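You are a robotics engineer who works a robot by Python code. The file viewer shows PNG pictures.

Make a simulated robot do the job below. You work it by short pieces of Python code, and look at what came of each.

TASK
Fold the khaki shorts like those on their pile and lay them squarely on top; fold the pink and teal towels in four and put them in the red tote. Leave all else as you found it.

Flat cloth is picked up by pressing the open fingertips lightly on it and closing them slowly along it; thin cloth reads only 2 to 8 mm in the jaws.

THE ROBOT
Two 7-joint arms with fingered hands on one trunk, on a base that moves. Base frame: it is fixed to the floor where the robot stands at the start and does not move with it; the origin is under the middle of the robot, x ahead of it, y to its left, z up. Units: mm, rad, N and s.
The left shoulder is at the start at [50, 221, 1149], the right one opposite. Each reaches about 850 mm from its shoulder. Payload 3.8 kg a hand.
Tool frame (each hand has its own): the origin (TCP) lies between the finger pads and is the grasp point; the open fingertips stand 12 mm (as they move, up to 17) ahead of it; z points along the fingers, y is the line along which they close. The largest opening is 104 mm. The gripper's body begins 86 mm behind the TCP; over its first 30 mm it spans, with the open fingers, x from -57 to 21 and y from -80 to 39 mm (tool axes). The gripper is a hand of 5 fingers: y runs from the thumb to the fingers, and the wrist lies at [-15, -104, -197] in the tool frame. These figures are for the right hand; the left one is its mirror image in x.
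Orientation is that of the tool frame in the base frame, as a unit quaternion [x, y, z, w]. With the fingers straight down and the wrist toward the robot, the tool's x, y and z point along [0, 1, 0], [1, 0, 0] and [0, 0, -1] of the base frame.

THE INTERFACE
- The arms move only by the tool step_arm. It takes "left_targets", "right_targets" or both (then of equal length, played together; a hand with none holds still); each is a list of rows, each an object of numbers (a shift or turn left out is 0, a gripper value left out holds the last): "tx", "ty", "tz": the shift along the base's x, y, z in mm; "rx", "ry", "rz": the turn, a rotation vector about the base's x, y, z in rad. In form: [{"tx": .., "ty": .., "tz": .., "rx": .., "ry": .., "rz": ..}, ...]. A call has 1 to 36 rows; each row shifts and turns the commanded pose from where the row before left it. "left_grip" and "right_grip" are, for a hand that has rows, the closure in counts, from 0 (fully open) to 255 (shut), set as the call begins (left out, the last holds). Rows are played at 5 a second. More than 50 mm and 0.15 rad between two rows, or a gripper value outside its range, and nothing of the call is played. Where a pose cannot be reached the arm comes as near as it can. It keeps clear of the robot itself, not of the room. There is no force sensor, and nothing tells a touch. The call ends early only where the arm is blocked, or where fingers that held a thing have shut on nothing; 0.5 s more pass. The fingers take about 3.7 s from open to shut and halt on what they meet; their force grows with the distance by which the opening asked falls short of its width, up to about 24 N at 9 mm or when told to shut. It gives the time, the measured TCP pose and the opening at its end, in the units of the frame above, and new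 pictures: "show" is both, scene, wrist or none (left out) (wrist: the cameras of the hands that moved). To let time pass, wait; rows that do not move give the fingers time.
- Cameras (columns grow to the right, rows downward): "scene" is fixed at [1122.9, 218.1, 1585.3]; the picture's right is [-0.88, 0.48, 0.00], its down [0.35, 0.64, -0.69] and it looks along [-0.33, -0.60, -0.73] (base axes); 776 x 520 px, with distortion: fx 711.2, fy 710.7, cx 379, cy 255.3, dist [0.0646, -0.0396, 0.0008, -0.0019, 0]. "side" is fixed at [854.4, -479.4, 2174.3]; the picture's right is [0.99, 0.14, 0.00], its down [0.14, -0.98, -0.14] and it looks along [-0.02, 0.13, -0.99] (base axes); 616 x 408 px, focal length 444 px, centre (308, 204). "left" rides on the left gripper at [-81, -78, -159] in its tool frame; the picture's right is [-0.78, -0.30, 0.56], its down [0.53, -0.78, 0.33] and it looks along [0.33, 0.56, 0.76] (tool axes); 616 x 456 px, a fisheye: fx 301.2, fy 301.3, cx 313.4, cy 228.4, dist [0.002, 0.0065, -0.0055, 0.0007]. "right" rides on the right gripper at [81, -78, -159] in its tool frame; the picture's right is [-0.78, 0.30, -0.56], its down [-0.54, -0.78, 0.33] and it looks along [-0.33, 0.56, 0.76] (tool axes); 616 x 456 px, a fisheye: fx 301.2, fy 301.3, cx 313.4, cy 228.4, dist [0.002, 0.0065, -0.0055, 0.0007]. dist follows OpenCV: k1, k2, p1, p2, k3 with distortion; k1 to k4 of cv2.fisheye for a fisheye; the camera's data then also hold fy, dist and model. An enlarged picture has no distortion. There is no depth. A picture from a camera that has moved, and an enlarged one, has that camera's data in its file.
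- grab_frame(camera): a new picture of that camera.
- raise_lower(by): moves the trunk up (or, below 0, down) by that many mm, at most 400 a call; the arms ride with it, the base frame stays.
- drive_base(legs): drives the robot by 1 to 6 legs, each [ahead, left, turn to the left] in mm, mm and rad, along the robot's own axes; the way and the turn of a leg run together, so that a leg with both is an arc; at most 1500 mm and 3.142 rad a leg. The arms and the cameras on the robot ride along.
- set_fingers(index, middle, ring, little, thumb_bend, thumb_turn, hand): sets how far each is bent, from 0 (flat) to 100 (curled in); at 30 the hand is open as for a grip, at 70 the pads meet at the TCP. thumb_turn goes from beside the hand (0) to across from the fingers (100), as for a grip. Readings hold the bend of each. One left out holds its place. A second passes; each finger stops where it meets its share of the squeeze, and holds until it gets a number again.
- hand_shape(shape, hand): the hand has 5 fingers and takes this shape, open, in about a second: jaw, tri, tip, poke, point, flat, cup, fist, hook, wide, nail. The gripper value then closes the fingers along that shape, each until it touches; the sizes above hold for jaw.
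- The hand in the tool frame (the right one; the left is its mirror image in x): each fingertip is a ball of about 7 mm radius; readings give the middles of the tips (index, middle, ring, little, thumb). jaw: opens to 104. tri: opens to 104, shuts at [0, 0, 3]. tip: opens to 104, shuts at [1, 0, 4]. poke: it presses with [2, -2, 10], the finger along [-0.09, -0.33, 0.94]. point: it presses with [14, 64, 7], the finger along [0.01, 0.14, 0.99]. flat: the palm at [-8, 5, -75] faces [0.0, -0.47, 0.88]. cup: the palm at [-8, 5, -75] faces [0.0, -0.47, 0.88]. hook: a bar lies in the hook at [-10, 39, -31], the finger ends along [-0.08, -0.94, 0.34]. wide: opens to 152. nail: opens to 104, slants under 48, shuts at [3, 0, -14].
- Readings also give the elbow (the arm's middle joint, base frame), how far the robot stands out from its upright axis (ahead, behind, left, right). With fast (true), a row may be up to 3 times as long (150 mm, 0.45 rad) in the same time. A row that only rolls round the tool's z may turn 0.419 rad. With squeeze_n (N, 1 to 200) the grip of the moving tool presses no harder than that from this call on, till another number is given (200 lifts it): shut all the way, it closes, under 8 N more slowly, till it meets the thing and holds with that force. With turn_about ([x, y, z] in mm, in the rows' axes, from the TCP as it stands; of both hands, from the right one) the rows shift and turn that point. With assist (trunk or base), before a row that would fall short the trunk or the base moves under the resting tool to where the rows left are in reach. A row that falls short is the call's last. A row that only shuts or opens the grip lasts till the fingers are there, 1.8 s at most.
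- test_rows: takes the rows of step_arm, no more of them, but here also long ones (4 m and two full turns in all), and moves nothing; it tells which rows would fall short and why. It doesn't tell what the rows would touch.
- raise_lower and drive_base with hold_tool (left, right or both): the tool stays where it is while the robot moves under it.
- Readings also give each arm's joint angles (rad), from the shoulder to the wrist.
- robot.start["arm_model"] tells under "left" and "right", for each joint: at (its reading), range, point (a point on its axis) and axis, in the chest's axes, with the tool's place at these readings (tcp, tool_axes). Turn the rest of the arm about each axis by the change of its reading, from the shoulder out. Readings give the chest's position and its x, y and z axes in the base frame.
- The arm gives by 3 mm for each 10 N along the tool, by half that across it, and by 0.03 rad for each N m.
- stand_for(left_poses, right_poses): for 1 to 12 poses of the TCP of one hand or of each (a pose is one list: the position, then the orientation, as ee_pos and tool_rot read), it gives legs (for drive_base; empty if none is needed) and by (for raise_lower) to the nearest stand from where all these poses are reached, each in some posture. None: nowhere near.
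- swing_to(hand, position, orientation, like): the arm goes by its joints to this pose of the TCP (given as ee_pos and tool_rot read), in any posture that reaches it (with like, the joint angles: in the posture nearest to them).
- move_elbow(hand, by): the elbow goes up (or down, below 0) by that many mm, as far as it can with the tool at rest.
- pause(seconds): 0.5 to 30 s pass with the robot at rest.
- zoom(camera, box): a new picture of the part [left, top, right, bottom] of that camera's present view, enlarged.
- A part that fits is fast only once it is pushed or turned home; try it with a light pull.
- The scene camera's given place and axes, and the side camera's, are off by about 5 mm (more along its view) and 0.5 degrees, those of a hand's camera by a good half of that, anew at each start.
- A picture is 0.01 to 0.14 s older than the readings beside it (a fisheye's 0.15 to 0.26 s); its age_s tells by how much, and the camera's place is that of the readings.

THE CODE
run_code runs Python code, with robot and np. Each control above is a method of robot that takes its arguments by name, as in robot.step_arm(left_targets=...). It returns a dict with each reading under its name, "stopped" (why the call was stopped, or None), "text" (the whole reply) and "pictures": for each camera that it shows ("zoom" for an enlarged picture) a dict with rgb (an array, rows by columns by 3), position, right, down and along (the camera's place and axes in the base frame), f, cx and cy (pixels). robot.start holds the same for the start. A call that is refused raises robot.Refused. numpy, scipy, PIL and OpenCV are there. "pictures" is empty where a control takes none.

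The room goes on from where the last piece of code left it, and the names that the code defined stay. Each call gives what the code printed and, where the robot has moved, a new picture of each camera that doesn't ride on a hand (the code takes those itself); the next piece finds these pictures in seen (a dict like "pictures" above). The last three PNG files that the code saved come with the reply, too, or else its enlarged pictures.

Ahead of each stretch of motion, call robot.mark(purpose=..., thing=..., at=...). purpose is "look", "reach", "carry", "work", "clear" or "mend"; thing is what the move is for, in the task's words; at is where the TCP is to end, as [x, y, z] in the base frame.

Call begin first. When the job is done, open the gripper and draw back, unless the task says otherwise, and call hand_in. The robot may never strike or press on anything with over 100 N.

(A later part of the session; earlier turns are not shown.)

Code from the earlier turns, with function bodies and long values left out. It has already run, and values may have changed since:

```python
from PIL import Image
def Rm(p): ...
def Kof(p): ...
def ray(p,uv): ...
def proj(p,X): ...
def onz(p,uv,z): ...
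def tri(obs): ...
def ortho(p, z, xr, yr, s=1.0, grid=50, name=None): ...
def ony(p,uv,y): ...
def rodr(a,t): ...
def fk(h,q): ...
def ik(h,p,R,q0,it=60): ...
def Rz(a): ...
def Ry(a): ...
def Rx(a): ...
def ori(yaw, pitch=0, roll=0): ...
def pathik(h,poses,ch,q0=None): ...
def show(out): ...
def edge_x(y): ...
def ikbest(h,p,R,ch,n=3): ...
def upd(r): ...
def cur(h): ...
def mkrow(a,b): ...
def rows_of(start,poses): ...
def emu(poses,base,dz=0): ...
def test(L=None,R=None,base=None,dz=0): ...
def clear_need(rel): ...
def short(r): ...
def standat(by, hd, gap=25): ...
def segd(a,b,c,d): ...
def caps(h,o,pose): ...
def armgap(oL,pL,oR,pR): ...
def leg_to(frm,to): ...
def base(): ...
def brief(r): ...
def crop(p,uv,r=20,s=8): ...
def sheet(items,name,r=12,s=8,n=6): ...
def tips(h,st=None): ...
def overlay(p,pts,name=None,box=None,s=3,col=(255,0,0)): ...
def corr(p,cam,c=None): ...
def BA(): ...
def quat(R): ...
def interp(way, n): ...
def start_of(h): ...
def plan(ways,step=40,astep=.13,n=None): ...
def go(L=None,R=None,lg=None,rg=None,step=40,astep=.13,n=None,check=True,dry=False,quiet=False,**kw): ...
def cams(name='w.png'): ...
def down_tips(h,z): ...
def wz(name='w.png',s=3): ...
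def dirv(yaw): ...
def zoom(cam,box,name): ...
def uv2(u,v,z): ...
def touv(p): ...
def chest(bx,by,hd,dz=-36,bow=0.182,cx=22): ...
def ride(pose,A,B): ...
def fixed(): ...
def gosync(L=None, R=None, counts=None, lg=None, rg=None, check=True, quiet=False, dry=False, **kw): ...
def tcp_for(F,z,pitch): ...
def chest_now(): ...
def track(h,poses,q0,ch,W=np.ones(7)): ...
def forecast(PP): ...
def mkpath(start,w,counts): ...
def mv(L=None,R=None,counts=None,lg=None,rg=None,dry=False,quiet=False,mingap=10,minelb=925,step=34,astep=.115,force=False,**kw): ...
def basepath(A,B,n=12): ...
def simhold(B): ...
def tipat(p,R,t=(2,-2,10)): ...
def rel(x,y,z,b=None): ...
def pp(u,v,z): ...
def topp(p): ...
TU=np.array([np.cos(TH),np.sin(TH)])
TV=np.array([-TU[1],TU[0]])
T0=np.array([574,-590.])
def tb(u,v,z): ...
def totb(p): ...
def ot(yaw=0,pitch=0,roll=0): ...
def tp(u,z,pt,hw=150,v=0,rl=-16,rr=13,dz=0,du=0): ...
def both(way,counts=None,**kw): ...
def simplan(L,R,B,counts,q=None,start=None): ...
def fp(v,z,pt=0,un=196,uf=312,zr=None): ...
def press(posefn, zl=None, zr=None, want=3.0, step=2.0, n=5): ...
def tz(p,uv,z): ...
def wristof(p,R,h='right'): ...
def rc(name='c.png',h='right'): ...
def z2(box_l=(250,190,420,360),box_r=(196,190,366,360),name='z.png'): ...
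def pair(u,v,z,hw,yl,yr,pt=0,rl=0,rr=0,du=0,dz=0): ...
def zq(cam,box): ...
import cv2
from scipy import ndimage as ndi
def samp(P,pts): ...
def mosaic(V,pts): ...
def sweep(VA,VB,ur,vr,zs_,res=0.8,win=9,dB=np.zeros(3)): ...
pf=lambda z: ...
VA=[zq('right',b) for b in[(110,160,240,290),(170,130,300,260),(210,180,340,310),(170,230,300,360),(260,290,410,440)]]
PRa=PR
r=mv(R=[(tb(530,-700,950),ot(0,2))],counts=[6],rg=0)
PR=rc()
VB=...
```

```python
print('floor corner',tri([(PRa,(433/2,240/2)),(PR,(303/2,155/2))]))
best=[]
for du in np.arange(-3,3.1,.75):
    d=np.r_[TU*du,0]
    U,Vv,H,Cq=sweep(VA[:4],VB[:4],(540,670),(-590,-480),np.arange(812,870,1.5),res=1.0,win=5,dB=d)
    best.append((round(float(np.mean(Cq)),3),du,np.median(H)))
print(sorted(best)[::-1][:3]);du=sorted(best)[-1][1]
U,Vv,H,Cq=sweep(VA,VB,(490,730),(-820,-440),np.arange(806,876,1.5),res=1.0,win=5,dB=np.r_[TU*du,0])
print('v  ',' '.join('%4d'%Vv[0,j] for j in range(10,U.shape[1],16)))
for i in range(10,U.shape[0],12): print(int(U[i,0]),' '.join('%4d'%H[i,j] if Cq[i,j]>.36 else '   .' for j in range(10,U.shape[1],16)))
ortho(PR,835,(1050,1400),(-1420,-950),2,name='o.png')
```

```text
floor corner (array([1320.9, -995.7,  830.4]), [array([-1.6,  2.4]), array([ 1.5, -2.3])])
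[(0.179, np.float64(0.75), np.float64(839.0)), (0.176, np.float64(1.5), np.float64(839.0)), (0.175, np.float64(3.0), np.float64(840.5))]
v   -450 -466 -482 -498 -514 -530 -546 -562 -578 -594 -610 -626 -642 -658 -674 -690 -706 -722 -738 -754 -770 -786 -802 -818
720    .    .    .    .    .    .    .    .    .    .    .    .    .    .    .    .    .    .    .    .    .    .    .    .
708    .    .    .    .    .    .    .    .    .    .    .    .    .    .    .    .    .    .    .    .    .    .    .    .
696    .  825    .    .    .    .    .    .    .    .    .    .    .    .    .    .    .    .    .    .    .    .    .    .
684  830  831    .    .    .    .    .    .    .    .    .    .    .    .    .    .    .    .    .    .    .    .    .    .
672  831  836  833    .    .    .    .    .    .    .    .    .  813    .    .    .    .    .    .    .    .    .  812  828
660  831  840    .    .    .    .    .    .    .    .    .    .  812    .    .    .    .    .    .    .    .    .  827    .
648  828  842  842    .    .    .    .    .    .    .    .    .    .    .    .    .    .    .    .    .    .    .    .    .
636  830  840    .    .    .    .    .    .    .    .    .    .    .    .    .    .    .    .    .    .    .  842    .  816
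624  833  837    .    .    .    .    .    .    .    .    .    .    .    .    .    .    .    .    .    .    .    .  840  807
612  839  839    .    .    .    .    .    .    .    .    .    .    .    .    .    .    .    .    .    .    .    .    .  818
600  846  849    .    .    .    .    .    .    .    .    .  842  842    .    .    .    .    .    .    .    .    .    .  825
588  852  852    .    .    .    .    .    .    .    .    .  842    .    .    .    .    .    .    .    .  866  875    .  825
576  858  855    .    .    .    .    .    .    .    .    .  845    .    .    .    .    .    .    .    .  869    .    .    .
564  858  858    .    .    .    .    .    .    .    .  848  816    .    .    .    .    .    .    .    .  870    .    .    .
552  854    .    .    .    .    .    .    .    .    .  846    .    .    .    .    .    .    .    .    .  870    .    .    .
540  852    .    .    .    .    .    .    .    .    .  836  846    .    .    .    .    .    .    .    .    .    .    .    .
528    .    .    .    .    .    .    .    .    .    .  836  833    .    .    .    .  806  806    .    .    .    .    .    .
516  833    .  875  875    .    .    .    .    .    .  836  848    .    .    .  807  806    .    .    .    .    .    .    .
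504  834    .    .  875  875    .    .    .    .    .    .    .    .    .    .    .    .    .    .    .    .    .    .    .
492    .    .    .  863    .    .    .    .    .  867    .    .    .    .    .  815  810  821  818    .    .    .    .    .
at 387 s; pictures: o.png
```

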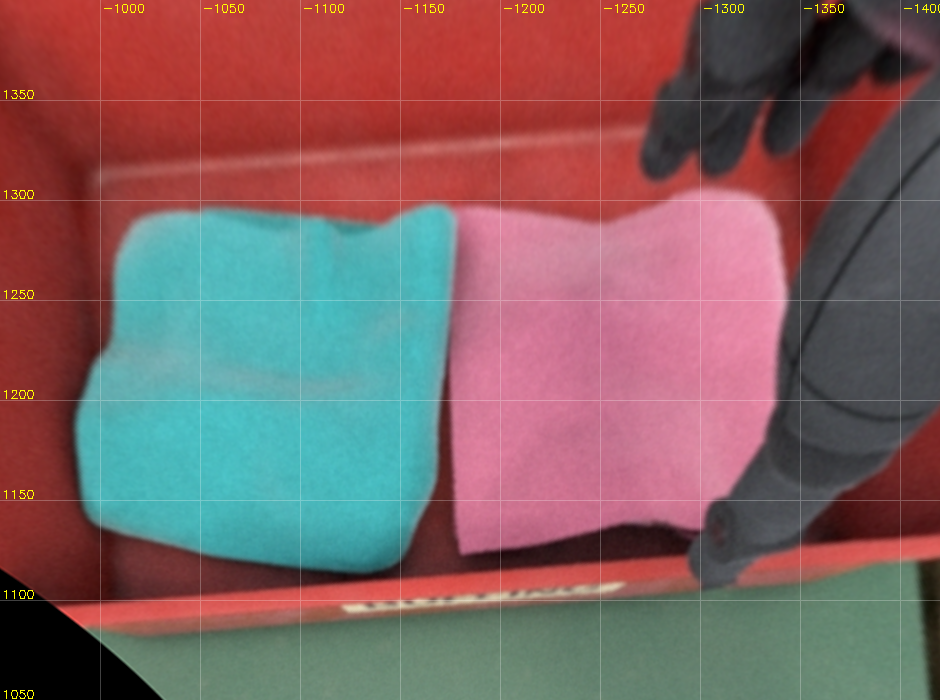

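```python
def grid(ur,vr,z,res):
    U,Vv=np.meshgrid(np.arange(ur[1],ur[0],-res),np.arange(vr[1],vr[0],-res),indexing='ij')
    return U,Vv,np.dstack([T0+U[...,None]*TU+Vv[...,None]*TV,np.full(U.shape,z)])
res=.5
U,Vv,pts=grid((470,750),(-850,-410),840,res)
a,oa=mosaic(VA,pts);b,ob=mosaic(VB,pts)
a=np.clip(ndi.gaussian_filter(a,1),-.03,.03);b=np.clip(ndi.gaussian_filter(b,1),-.03,.03)
w=20;s=30;out=[]
for i in range(70,U.shape[0]-60,28):
    row=[]
    for j in range(100,U.shape[1]-60,36):
        m=cv2.matchTemplate(b[i-w-s//2:i+w+s//2,j-w-s:j+w+s],a[i-w:i+w,j-w:j+w],cv2.TM_CCOEFF_NORMED)
        k=np.unravel_index(m.argmax(),m.shape);row.append((m.max(),-(k[0]-s//2)*res,-(k[1]-s)*res))
    out.append((U[i,0],row))
print('v  ',' '.join('%9d'%Vv[0,j] for j in range(100,U.shape[1]-60,36)))
for u,row in out: print(int(u),' '.join('%4.1f/%4.1f'%(du,dv) if c>.42 else '        .' for c,du,dv in row))
print(totb(VA[0]['position']),VA[0]['position'][2],totb(VB[0]['position']),VB[0]['position'][2])
print('pink NL',tz(PRa,(540/2,696/2),840),tz(PR,(337/2,583/2),840))
```

```text
v        -460      -478      -496      -514      -532      -550      -568      -586      -604      -622      -640      -658      -676      -694      -712      -730      -748      -766      -784      -802
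715         . -7.5/-15.0 -7.5/-15.0 -7.5/-14.5 -7.5/-2.0 -7.5/13.0 -7.5/15.0 -7.5/-1.5 -7.5/-8.5 -7.5/ 4.0         .         .  7.5/15.0  7.5/15.0  7.5/15.0  7.5/15.0  7.5/15.0  7.5/15.0  7.5/15.0  7.5/15.0
701  4.0/ 3.0         .  4.0/11.5 -7.5/-4.0 -7.5/-3.0 -7.5/-15.0  3.5/-15.0 -7.5/-4.0 -7.5/-5.0 -7.5/-1.5         .  5.5/-9.0  7.5/15.0  7.5/15.0  7.5/15.0  7.5/15.0  7.5/15.0  7.5/15.0  7.5/15.0  7.5/15.0
687 -7.5/-4.5 -7.5/-1.0 -7.5/-2.0 -7.5/13.0 -7.5/ 4.0 -7.0/ 5.5 -5.5/14.0 -7.5/ 0.5 -6.5/ 7.5 -7.5/ 7.5         .         .         .  7.5/15.0  7.5/15.0  7.5/15.0  7.5/15.0  7.5/15.0  7.5/15.0  7.5/15.0
673  5.5/-3.5 -7.5/ 1.0 -7.5/ 3.0 -7.5/ 3.5 -7.5/ 4.0 -7.5/ 4.0 -7.0/ 5.5 -7.0/ 5.0 -7.0/ 4.5 -7.5/ 7.0         .         .         .  7.5/15.0  7.5/15.0  7.5/15.0  7.5/15.0  7.5/15.0  7.5/15.0         .
659 -1.5/15.0 -7.5/ 1.5 -7.0/ 2.5 -7.0/ 3.0 -7.0/ 3.5 -7.0/ 3.5 -7.0/ 6.0         . -7.0/ 5.0         .         .         .         .  7.5/15.0  7.5/15.0  7.5/15.0  7.5/15.0         .  7.5/-3.0  4.0/-2.5
645 -7.0/-15.0 -7.0/ 1.0 -6.5/ 2.0 -6.5/ 2.5 -7.0/ 3.0 -7.0/ 3.0 -6.5/ 5.0 -7.0/ 4.5 -7.0/ 4.5  0.5/-10.0         .         .         .  7.5/15.0  7.5/15.0  7.5/15.0         .         .  7.5/-2.5         .
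631  0.5/-0.5 -6.5/ 1.0 -6.5/ 2.0 -6.5/ 2.5 -6.5/ 2.5 -6.5/ 3.0 -6.5/ 3.5 -6.5/ 3.5 -6.5/ 4.5         .         .         .         .         .         .         .         .         . -4.0/-2.0         .
617  7.5/-3.5  3.5/-2.0 -6.0/ 3.5 -6.0/ 3.5 -6.0/ 3.0 -6.0/ 3.0 -6.0/ 3.5 -6.0/ 3.5 -6.0/ 6.0         .         .         .         .         .         .         .         .         .         . -7.0/ 1.0
603 -2.0/ 5.5 -5.5/ 7.5 -5.5/ 8.5 -5.5/ 8.5 -5.5/ 8.0 -6.0/ 3.5 -5.5/ 3.5 -5.5/ 4.0 -5.5/ 6.5  5.5/ 0.5 -5.5/ 2.0 -5.5/ 5.0         .         .         .         .         .         .         . -5.0/13.5
589 -5.5/ 8.5 -5.0/ 9.0 -5.0/ 9.0 -5.0/ 9.0 -5.0/ 8.5 -5.0/ 8.0 -5.5/ 8.0 -5.5/ 8.0 -5.0/ 7.5 -7.0/ 2.5 -5.5/ 2.0         .         .         .         .         .         .         .         .  7.5/12.5
575 -4.5/ 8.0 -5.0/ 8.0 -5.0/ 8.0 -5.0/ 7.5 -5.0/ 7.0 -5.0/ 8.0 -5.0/ 8.5 -5.0/ 9.0 -5.0/ 8.5 -7.5/ 3.5         .         .         .         .         .         .         .         .         .  7.5/13.5
561 -5.0/ 6.5 -5.0/ 6.0 -4.5/ 6.0 -5.0/ 5.5 -4.5/ 6.0 -4.5/ 7.0 -4.5/ 8.0 -4.5/ 9.0 -4.5/ 8.5 -4.5/ 3.5         .         .         .         .         .         .         . -4.5/ 6.5         . -0.5/-9.0
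547  7.5/ 5.5 -4.5/ 4.0 -5.0/ 3.5 -4.5/ 2.5 -5.0/ 2.5 -4.5/ 5.5 -4.5/ 7.0 -4.5/ 8.0 -4.5/ 8.0 -7.0/ 4.0         .         .         .         .         .         . -4.0/ 9.5 -4.0/ 7.5 -1.0/-3.5         .
533 -5.5/-3.5 -3.5/ 1.5 -4.0/ 1.5 -4.5/ 1.0 -4.5/ 1.0 -4.5/ 2.5 -4.5/ 5.0 -4.5/ 6.0  0.0/-1.0 -7.5/ 4.0 -4.0/ 3.0 -4.0/ 5.0 -4.0/ 7.0 -4.0/ 9.0 -4.0/10.0 -4.0/11.0 -4.0/10.5         .         .         .
519 -5.0/-3.5 -5.5/-5.0 -4.0/ 0.0 -4.0/ 0.5 -4.0/ 1.0 -4.0/ 2.0 -4.0/ 3.5 -4.5/ 4.5  6.0/-4.5 -3.5/-2.0 -4.0/ 3.5 -4.0/ 4.5 -4.0/ 6.5 -4.0/ 8.5 -3.0/ 5.0 -6.5/-8.5 -3.5/10.5         .         .  6.5/ 7.5
505  0.5/-2.5 -1.5/-5.0 -2.0/ 5.0 -2.5/ 6.0 -1.5/13.0 -1.5/12.5 -2.0/15.0 -2.0/15.0 -2.0/-1.5 -2.0/ 1.0 -3.5/-12.5 -2.0/-15.0 -2.0/-5.0 -3.0/ 3.5 -2.5/ 6.5         .         .         .         .         .
[ 449.1 -509.9] 1109.127601207447 [ 444.5 -619.9] 1108.9403829967
pink NL [ 508. -630.] [ 504. -629.]
at 387 s; pictures: none, as the robot has not moved
```

```python
robot.mark(purpose='clear',thing='pink and teal towels',at=[float(x) for x in tb(330,-640,1040)])
R=[(tb(490,-692,990),ot(2,4)),(tb(330,-640,1040),ot(10,8))]
Lp=cur('left')
_=mv(L=[Lp,Lp],R=R,counts=[3,8],dry=True)
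r=mv(L=[Lp,Lp],R=R,counts=[3,8],lg=0,rg=0)
PR=rc()
zs=zoom('scene',[0,0,280,160],'z2.png')
```

```text
PLAN [3, 8] every row is in reach gap 342 elbow over table {'left': 2000, 'right': 976} {'left_targets': (0, 0.0), 'right_targets': (26, 0.02)}
   left [ 1.3   1.35 -1.24  2.18  1.36 -0.84  0.03] [ 142. -571. 1152.]
   right [-0.32  0.65  1.17  2.42  0.89 -1.71  0.26] [  639. -1363.   976.]
t 390.3 stopped None
  left [593.9, -565.1, 965.6] err [-0.2  0.   0.2] w 96.0 bend [30.0, 30.0, 30.0, 30.0, 35.0] q [1.3, 1.36, -1.24, 2.18, 1.36, -0.84, 0.03] elb [142.1, -570.9, 1151.9]
  right [948.9, -1204.7, 1039.5] err [-0.6 -0.3 -0.5] w 97.5 bend [31.0, 30.0, 30.0, 30.0, 35.0] q [-0.33, 0.65, 1.18, 2.42, 0.9, -1.71, 0.26] elb [638.9, -1365.1, 977.0]
at 391 s; pictures: scene, side, c.png, z2.png
```

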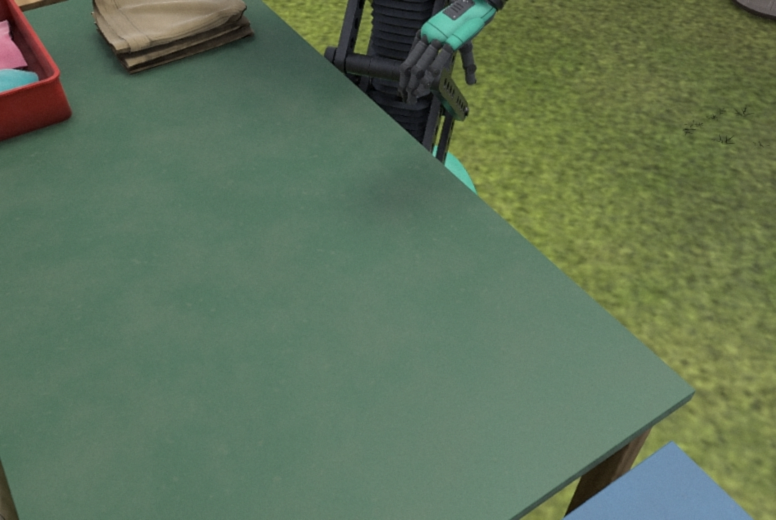

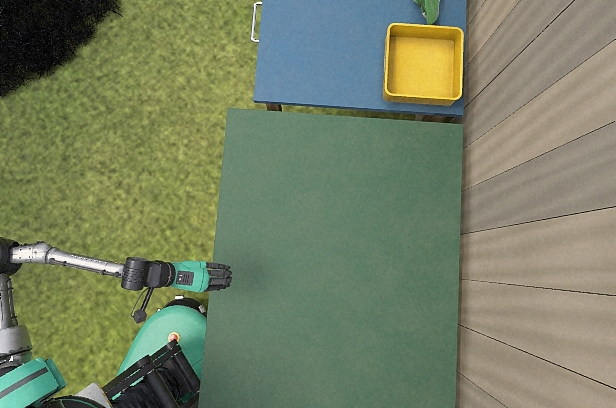

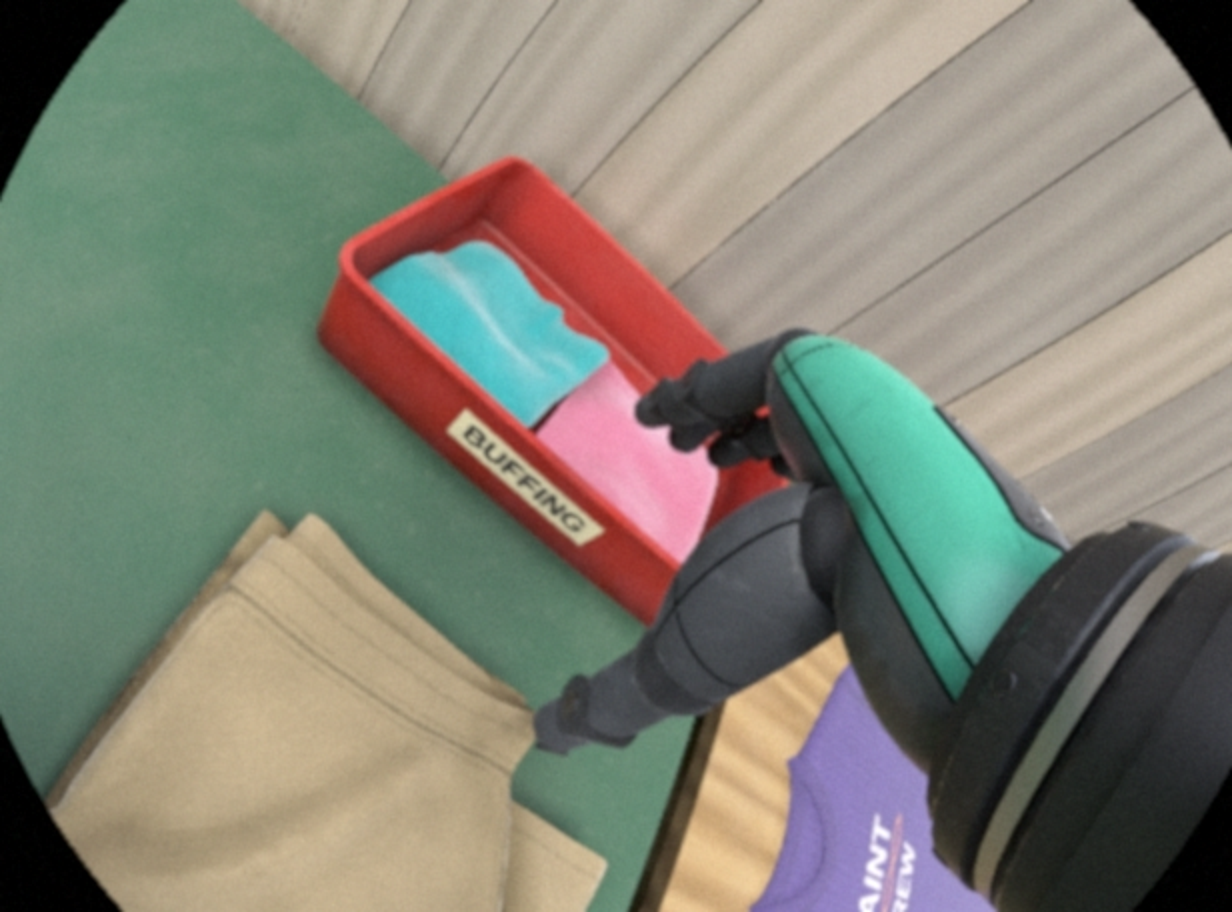

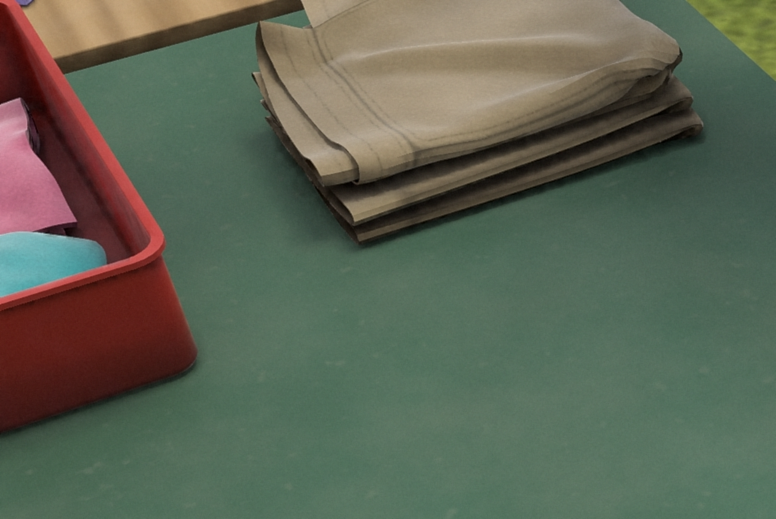

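```python
S,D=fixed()
s0=robot.start['pictures']['scene']['rgb'];d0=robot.start['pictures'].get('side',{}).get('rgb')
Image.fromarray(np.hstack([s0,S['rgb']])).save('cmp.png')
if d0 is not None: Image.fromarray(np.hstack([d0,D['rgb']])).save('cmp2.png')
ortho(PR,865,(680,1050),(-1450,-1030),2,name='o.png')
```

```text
at 393 s; pictures: cmp.png, cmp2.png, o.png
```

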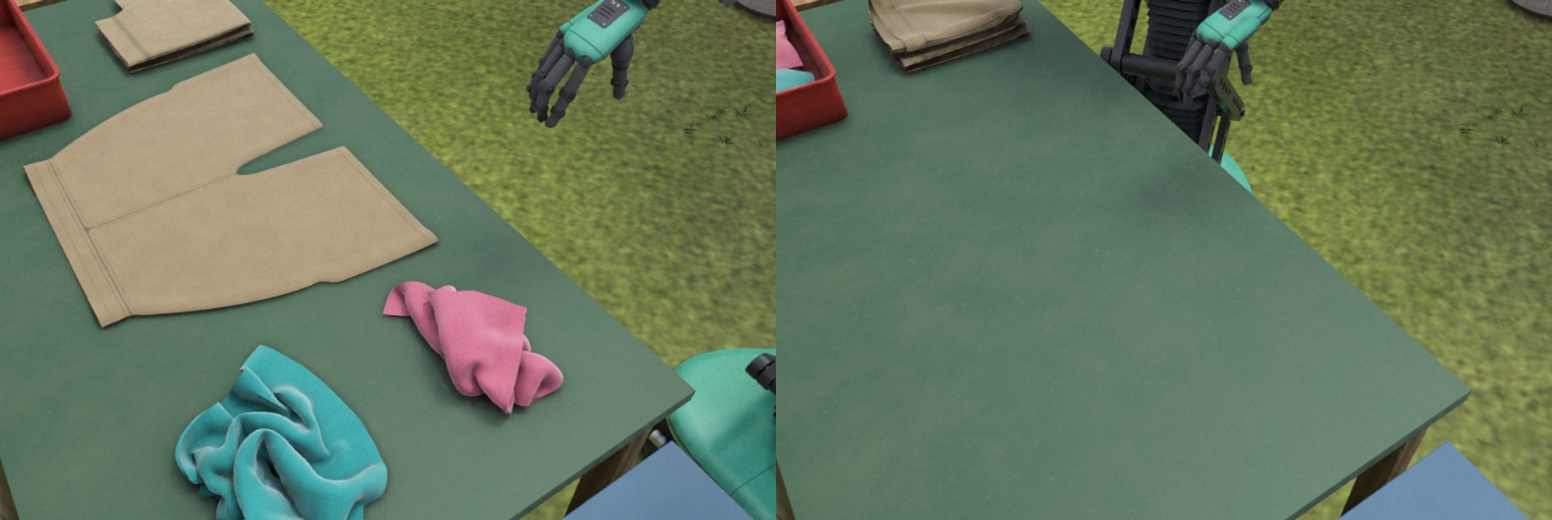

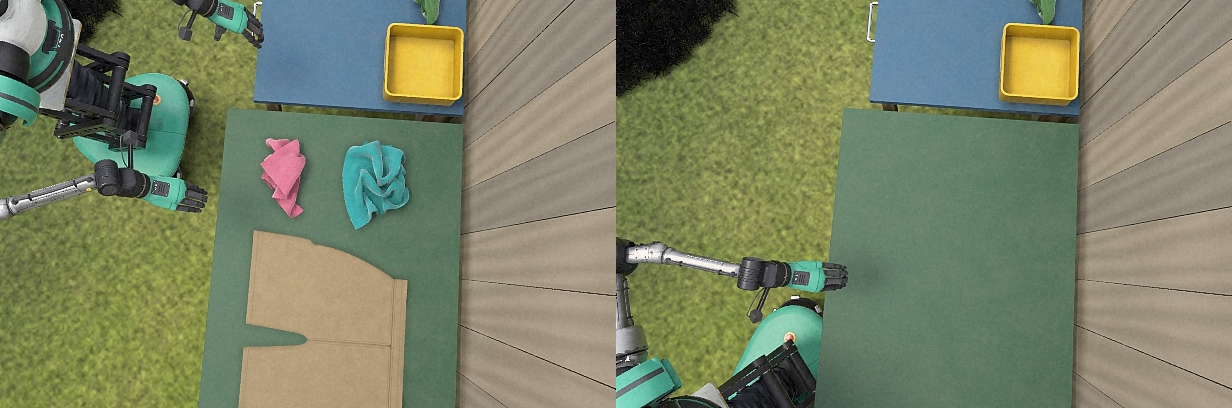

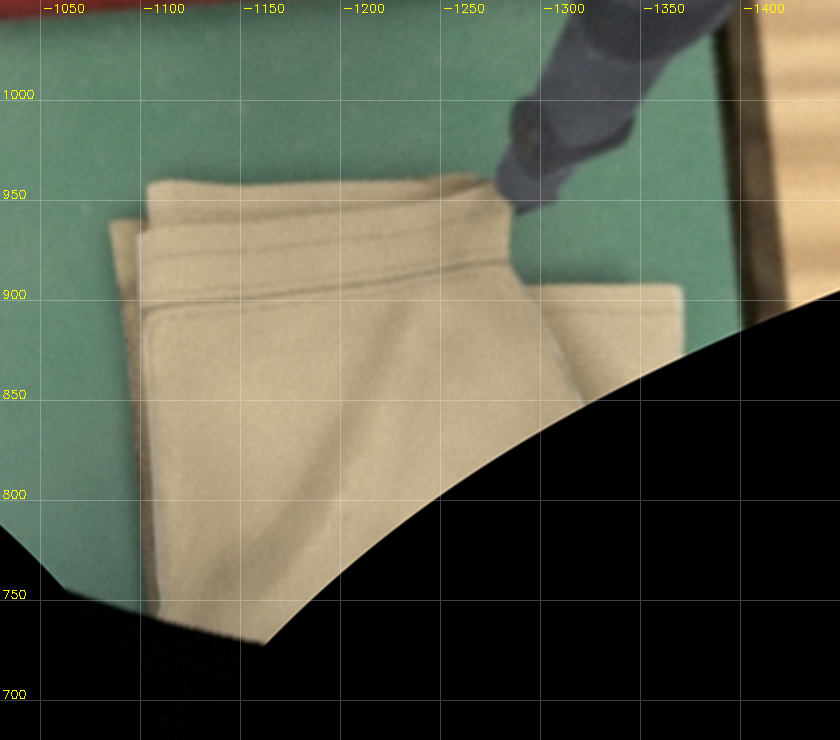

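Request:
hand_in()

```text
Handed in.
```

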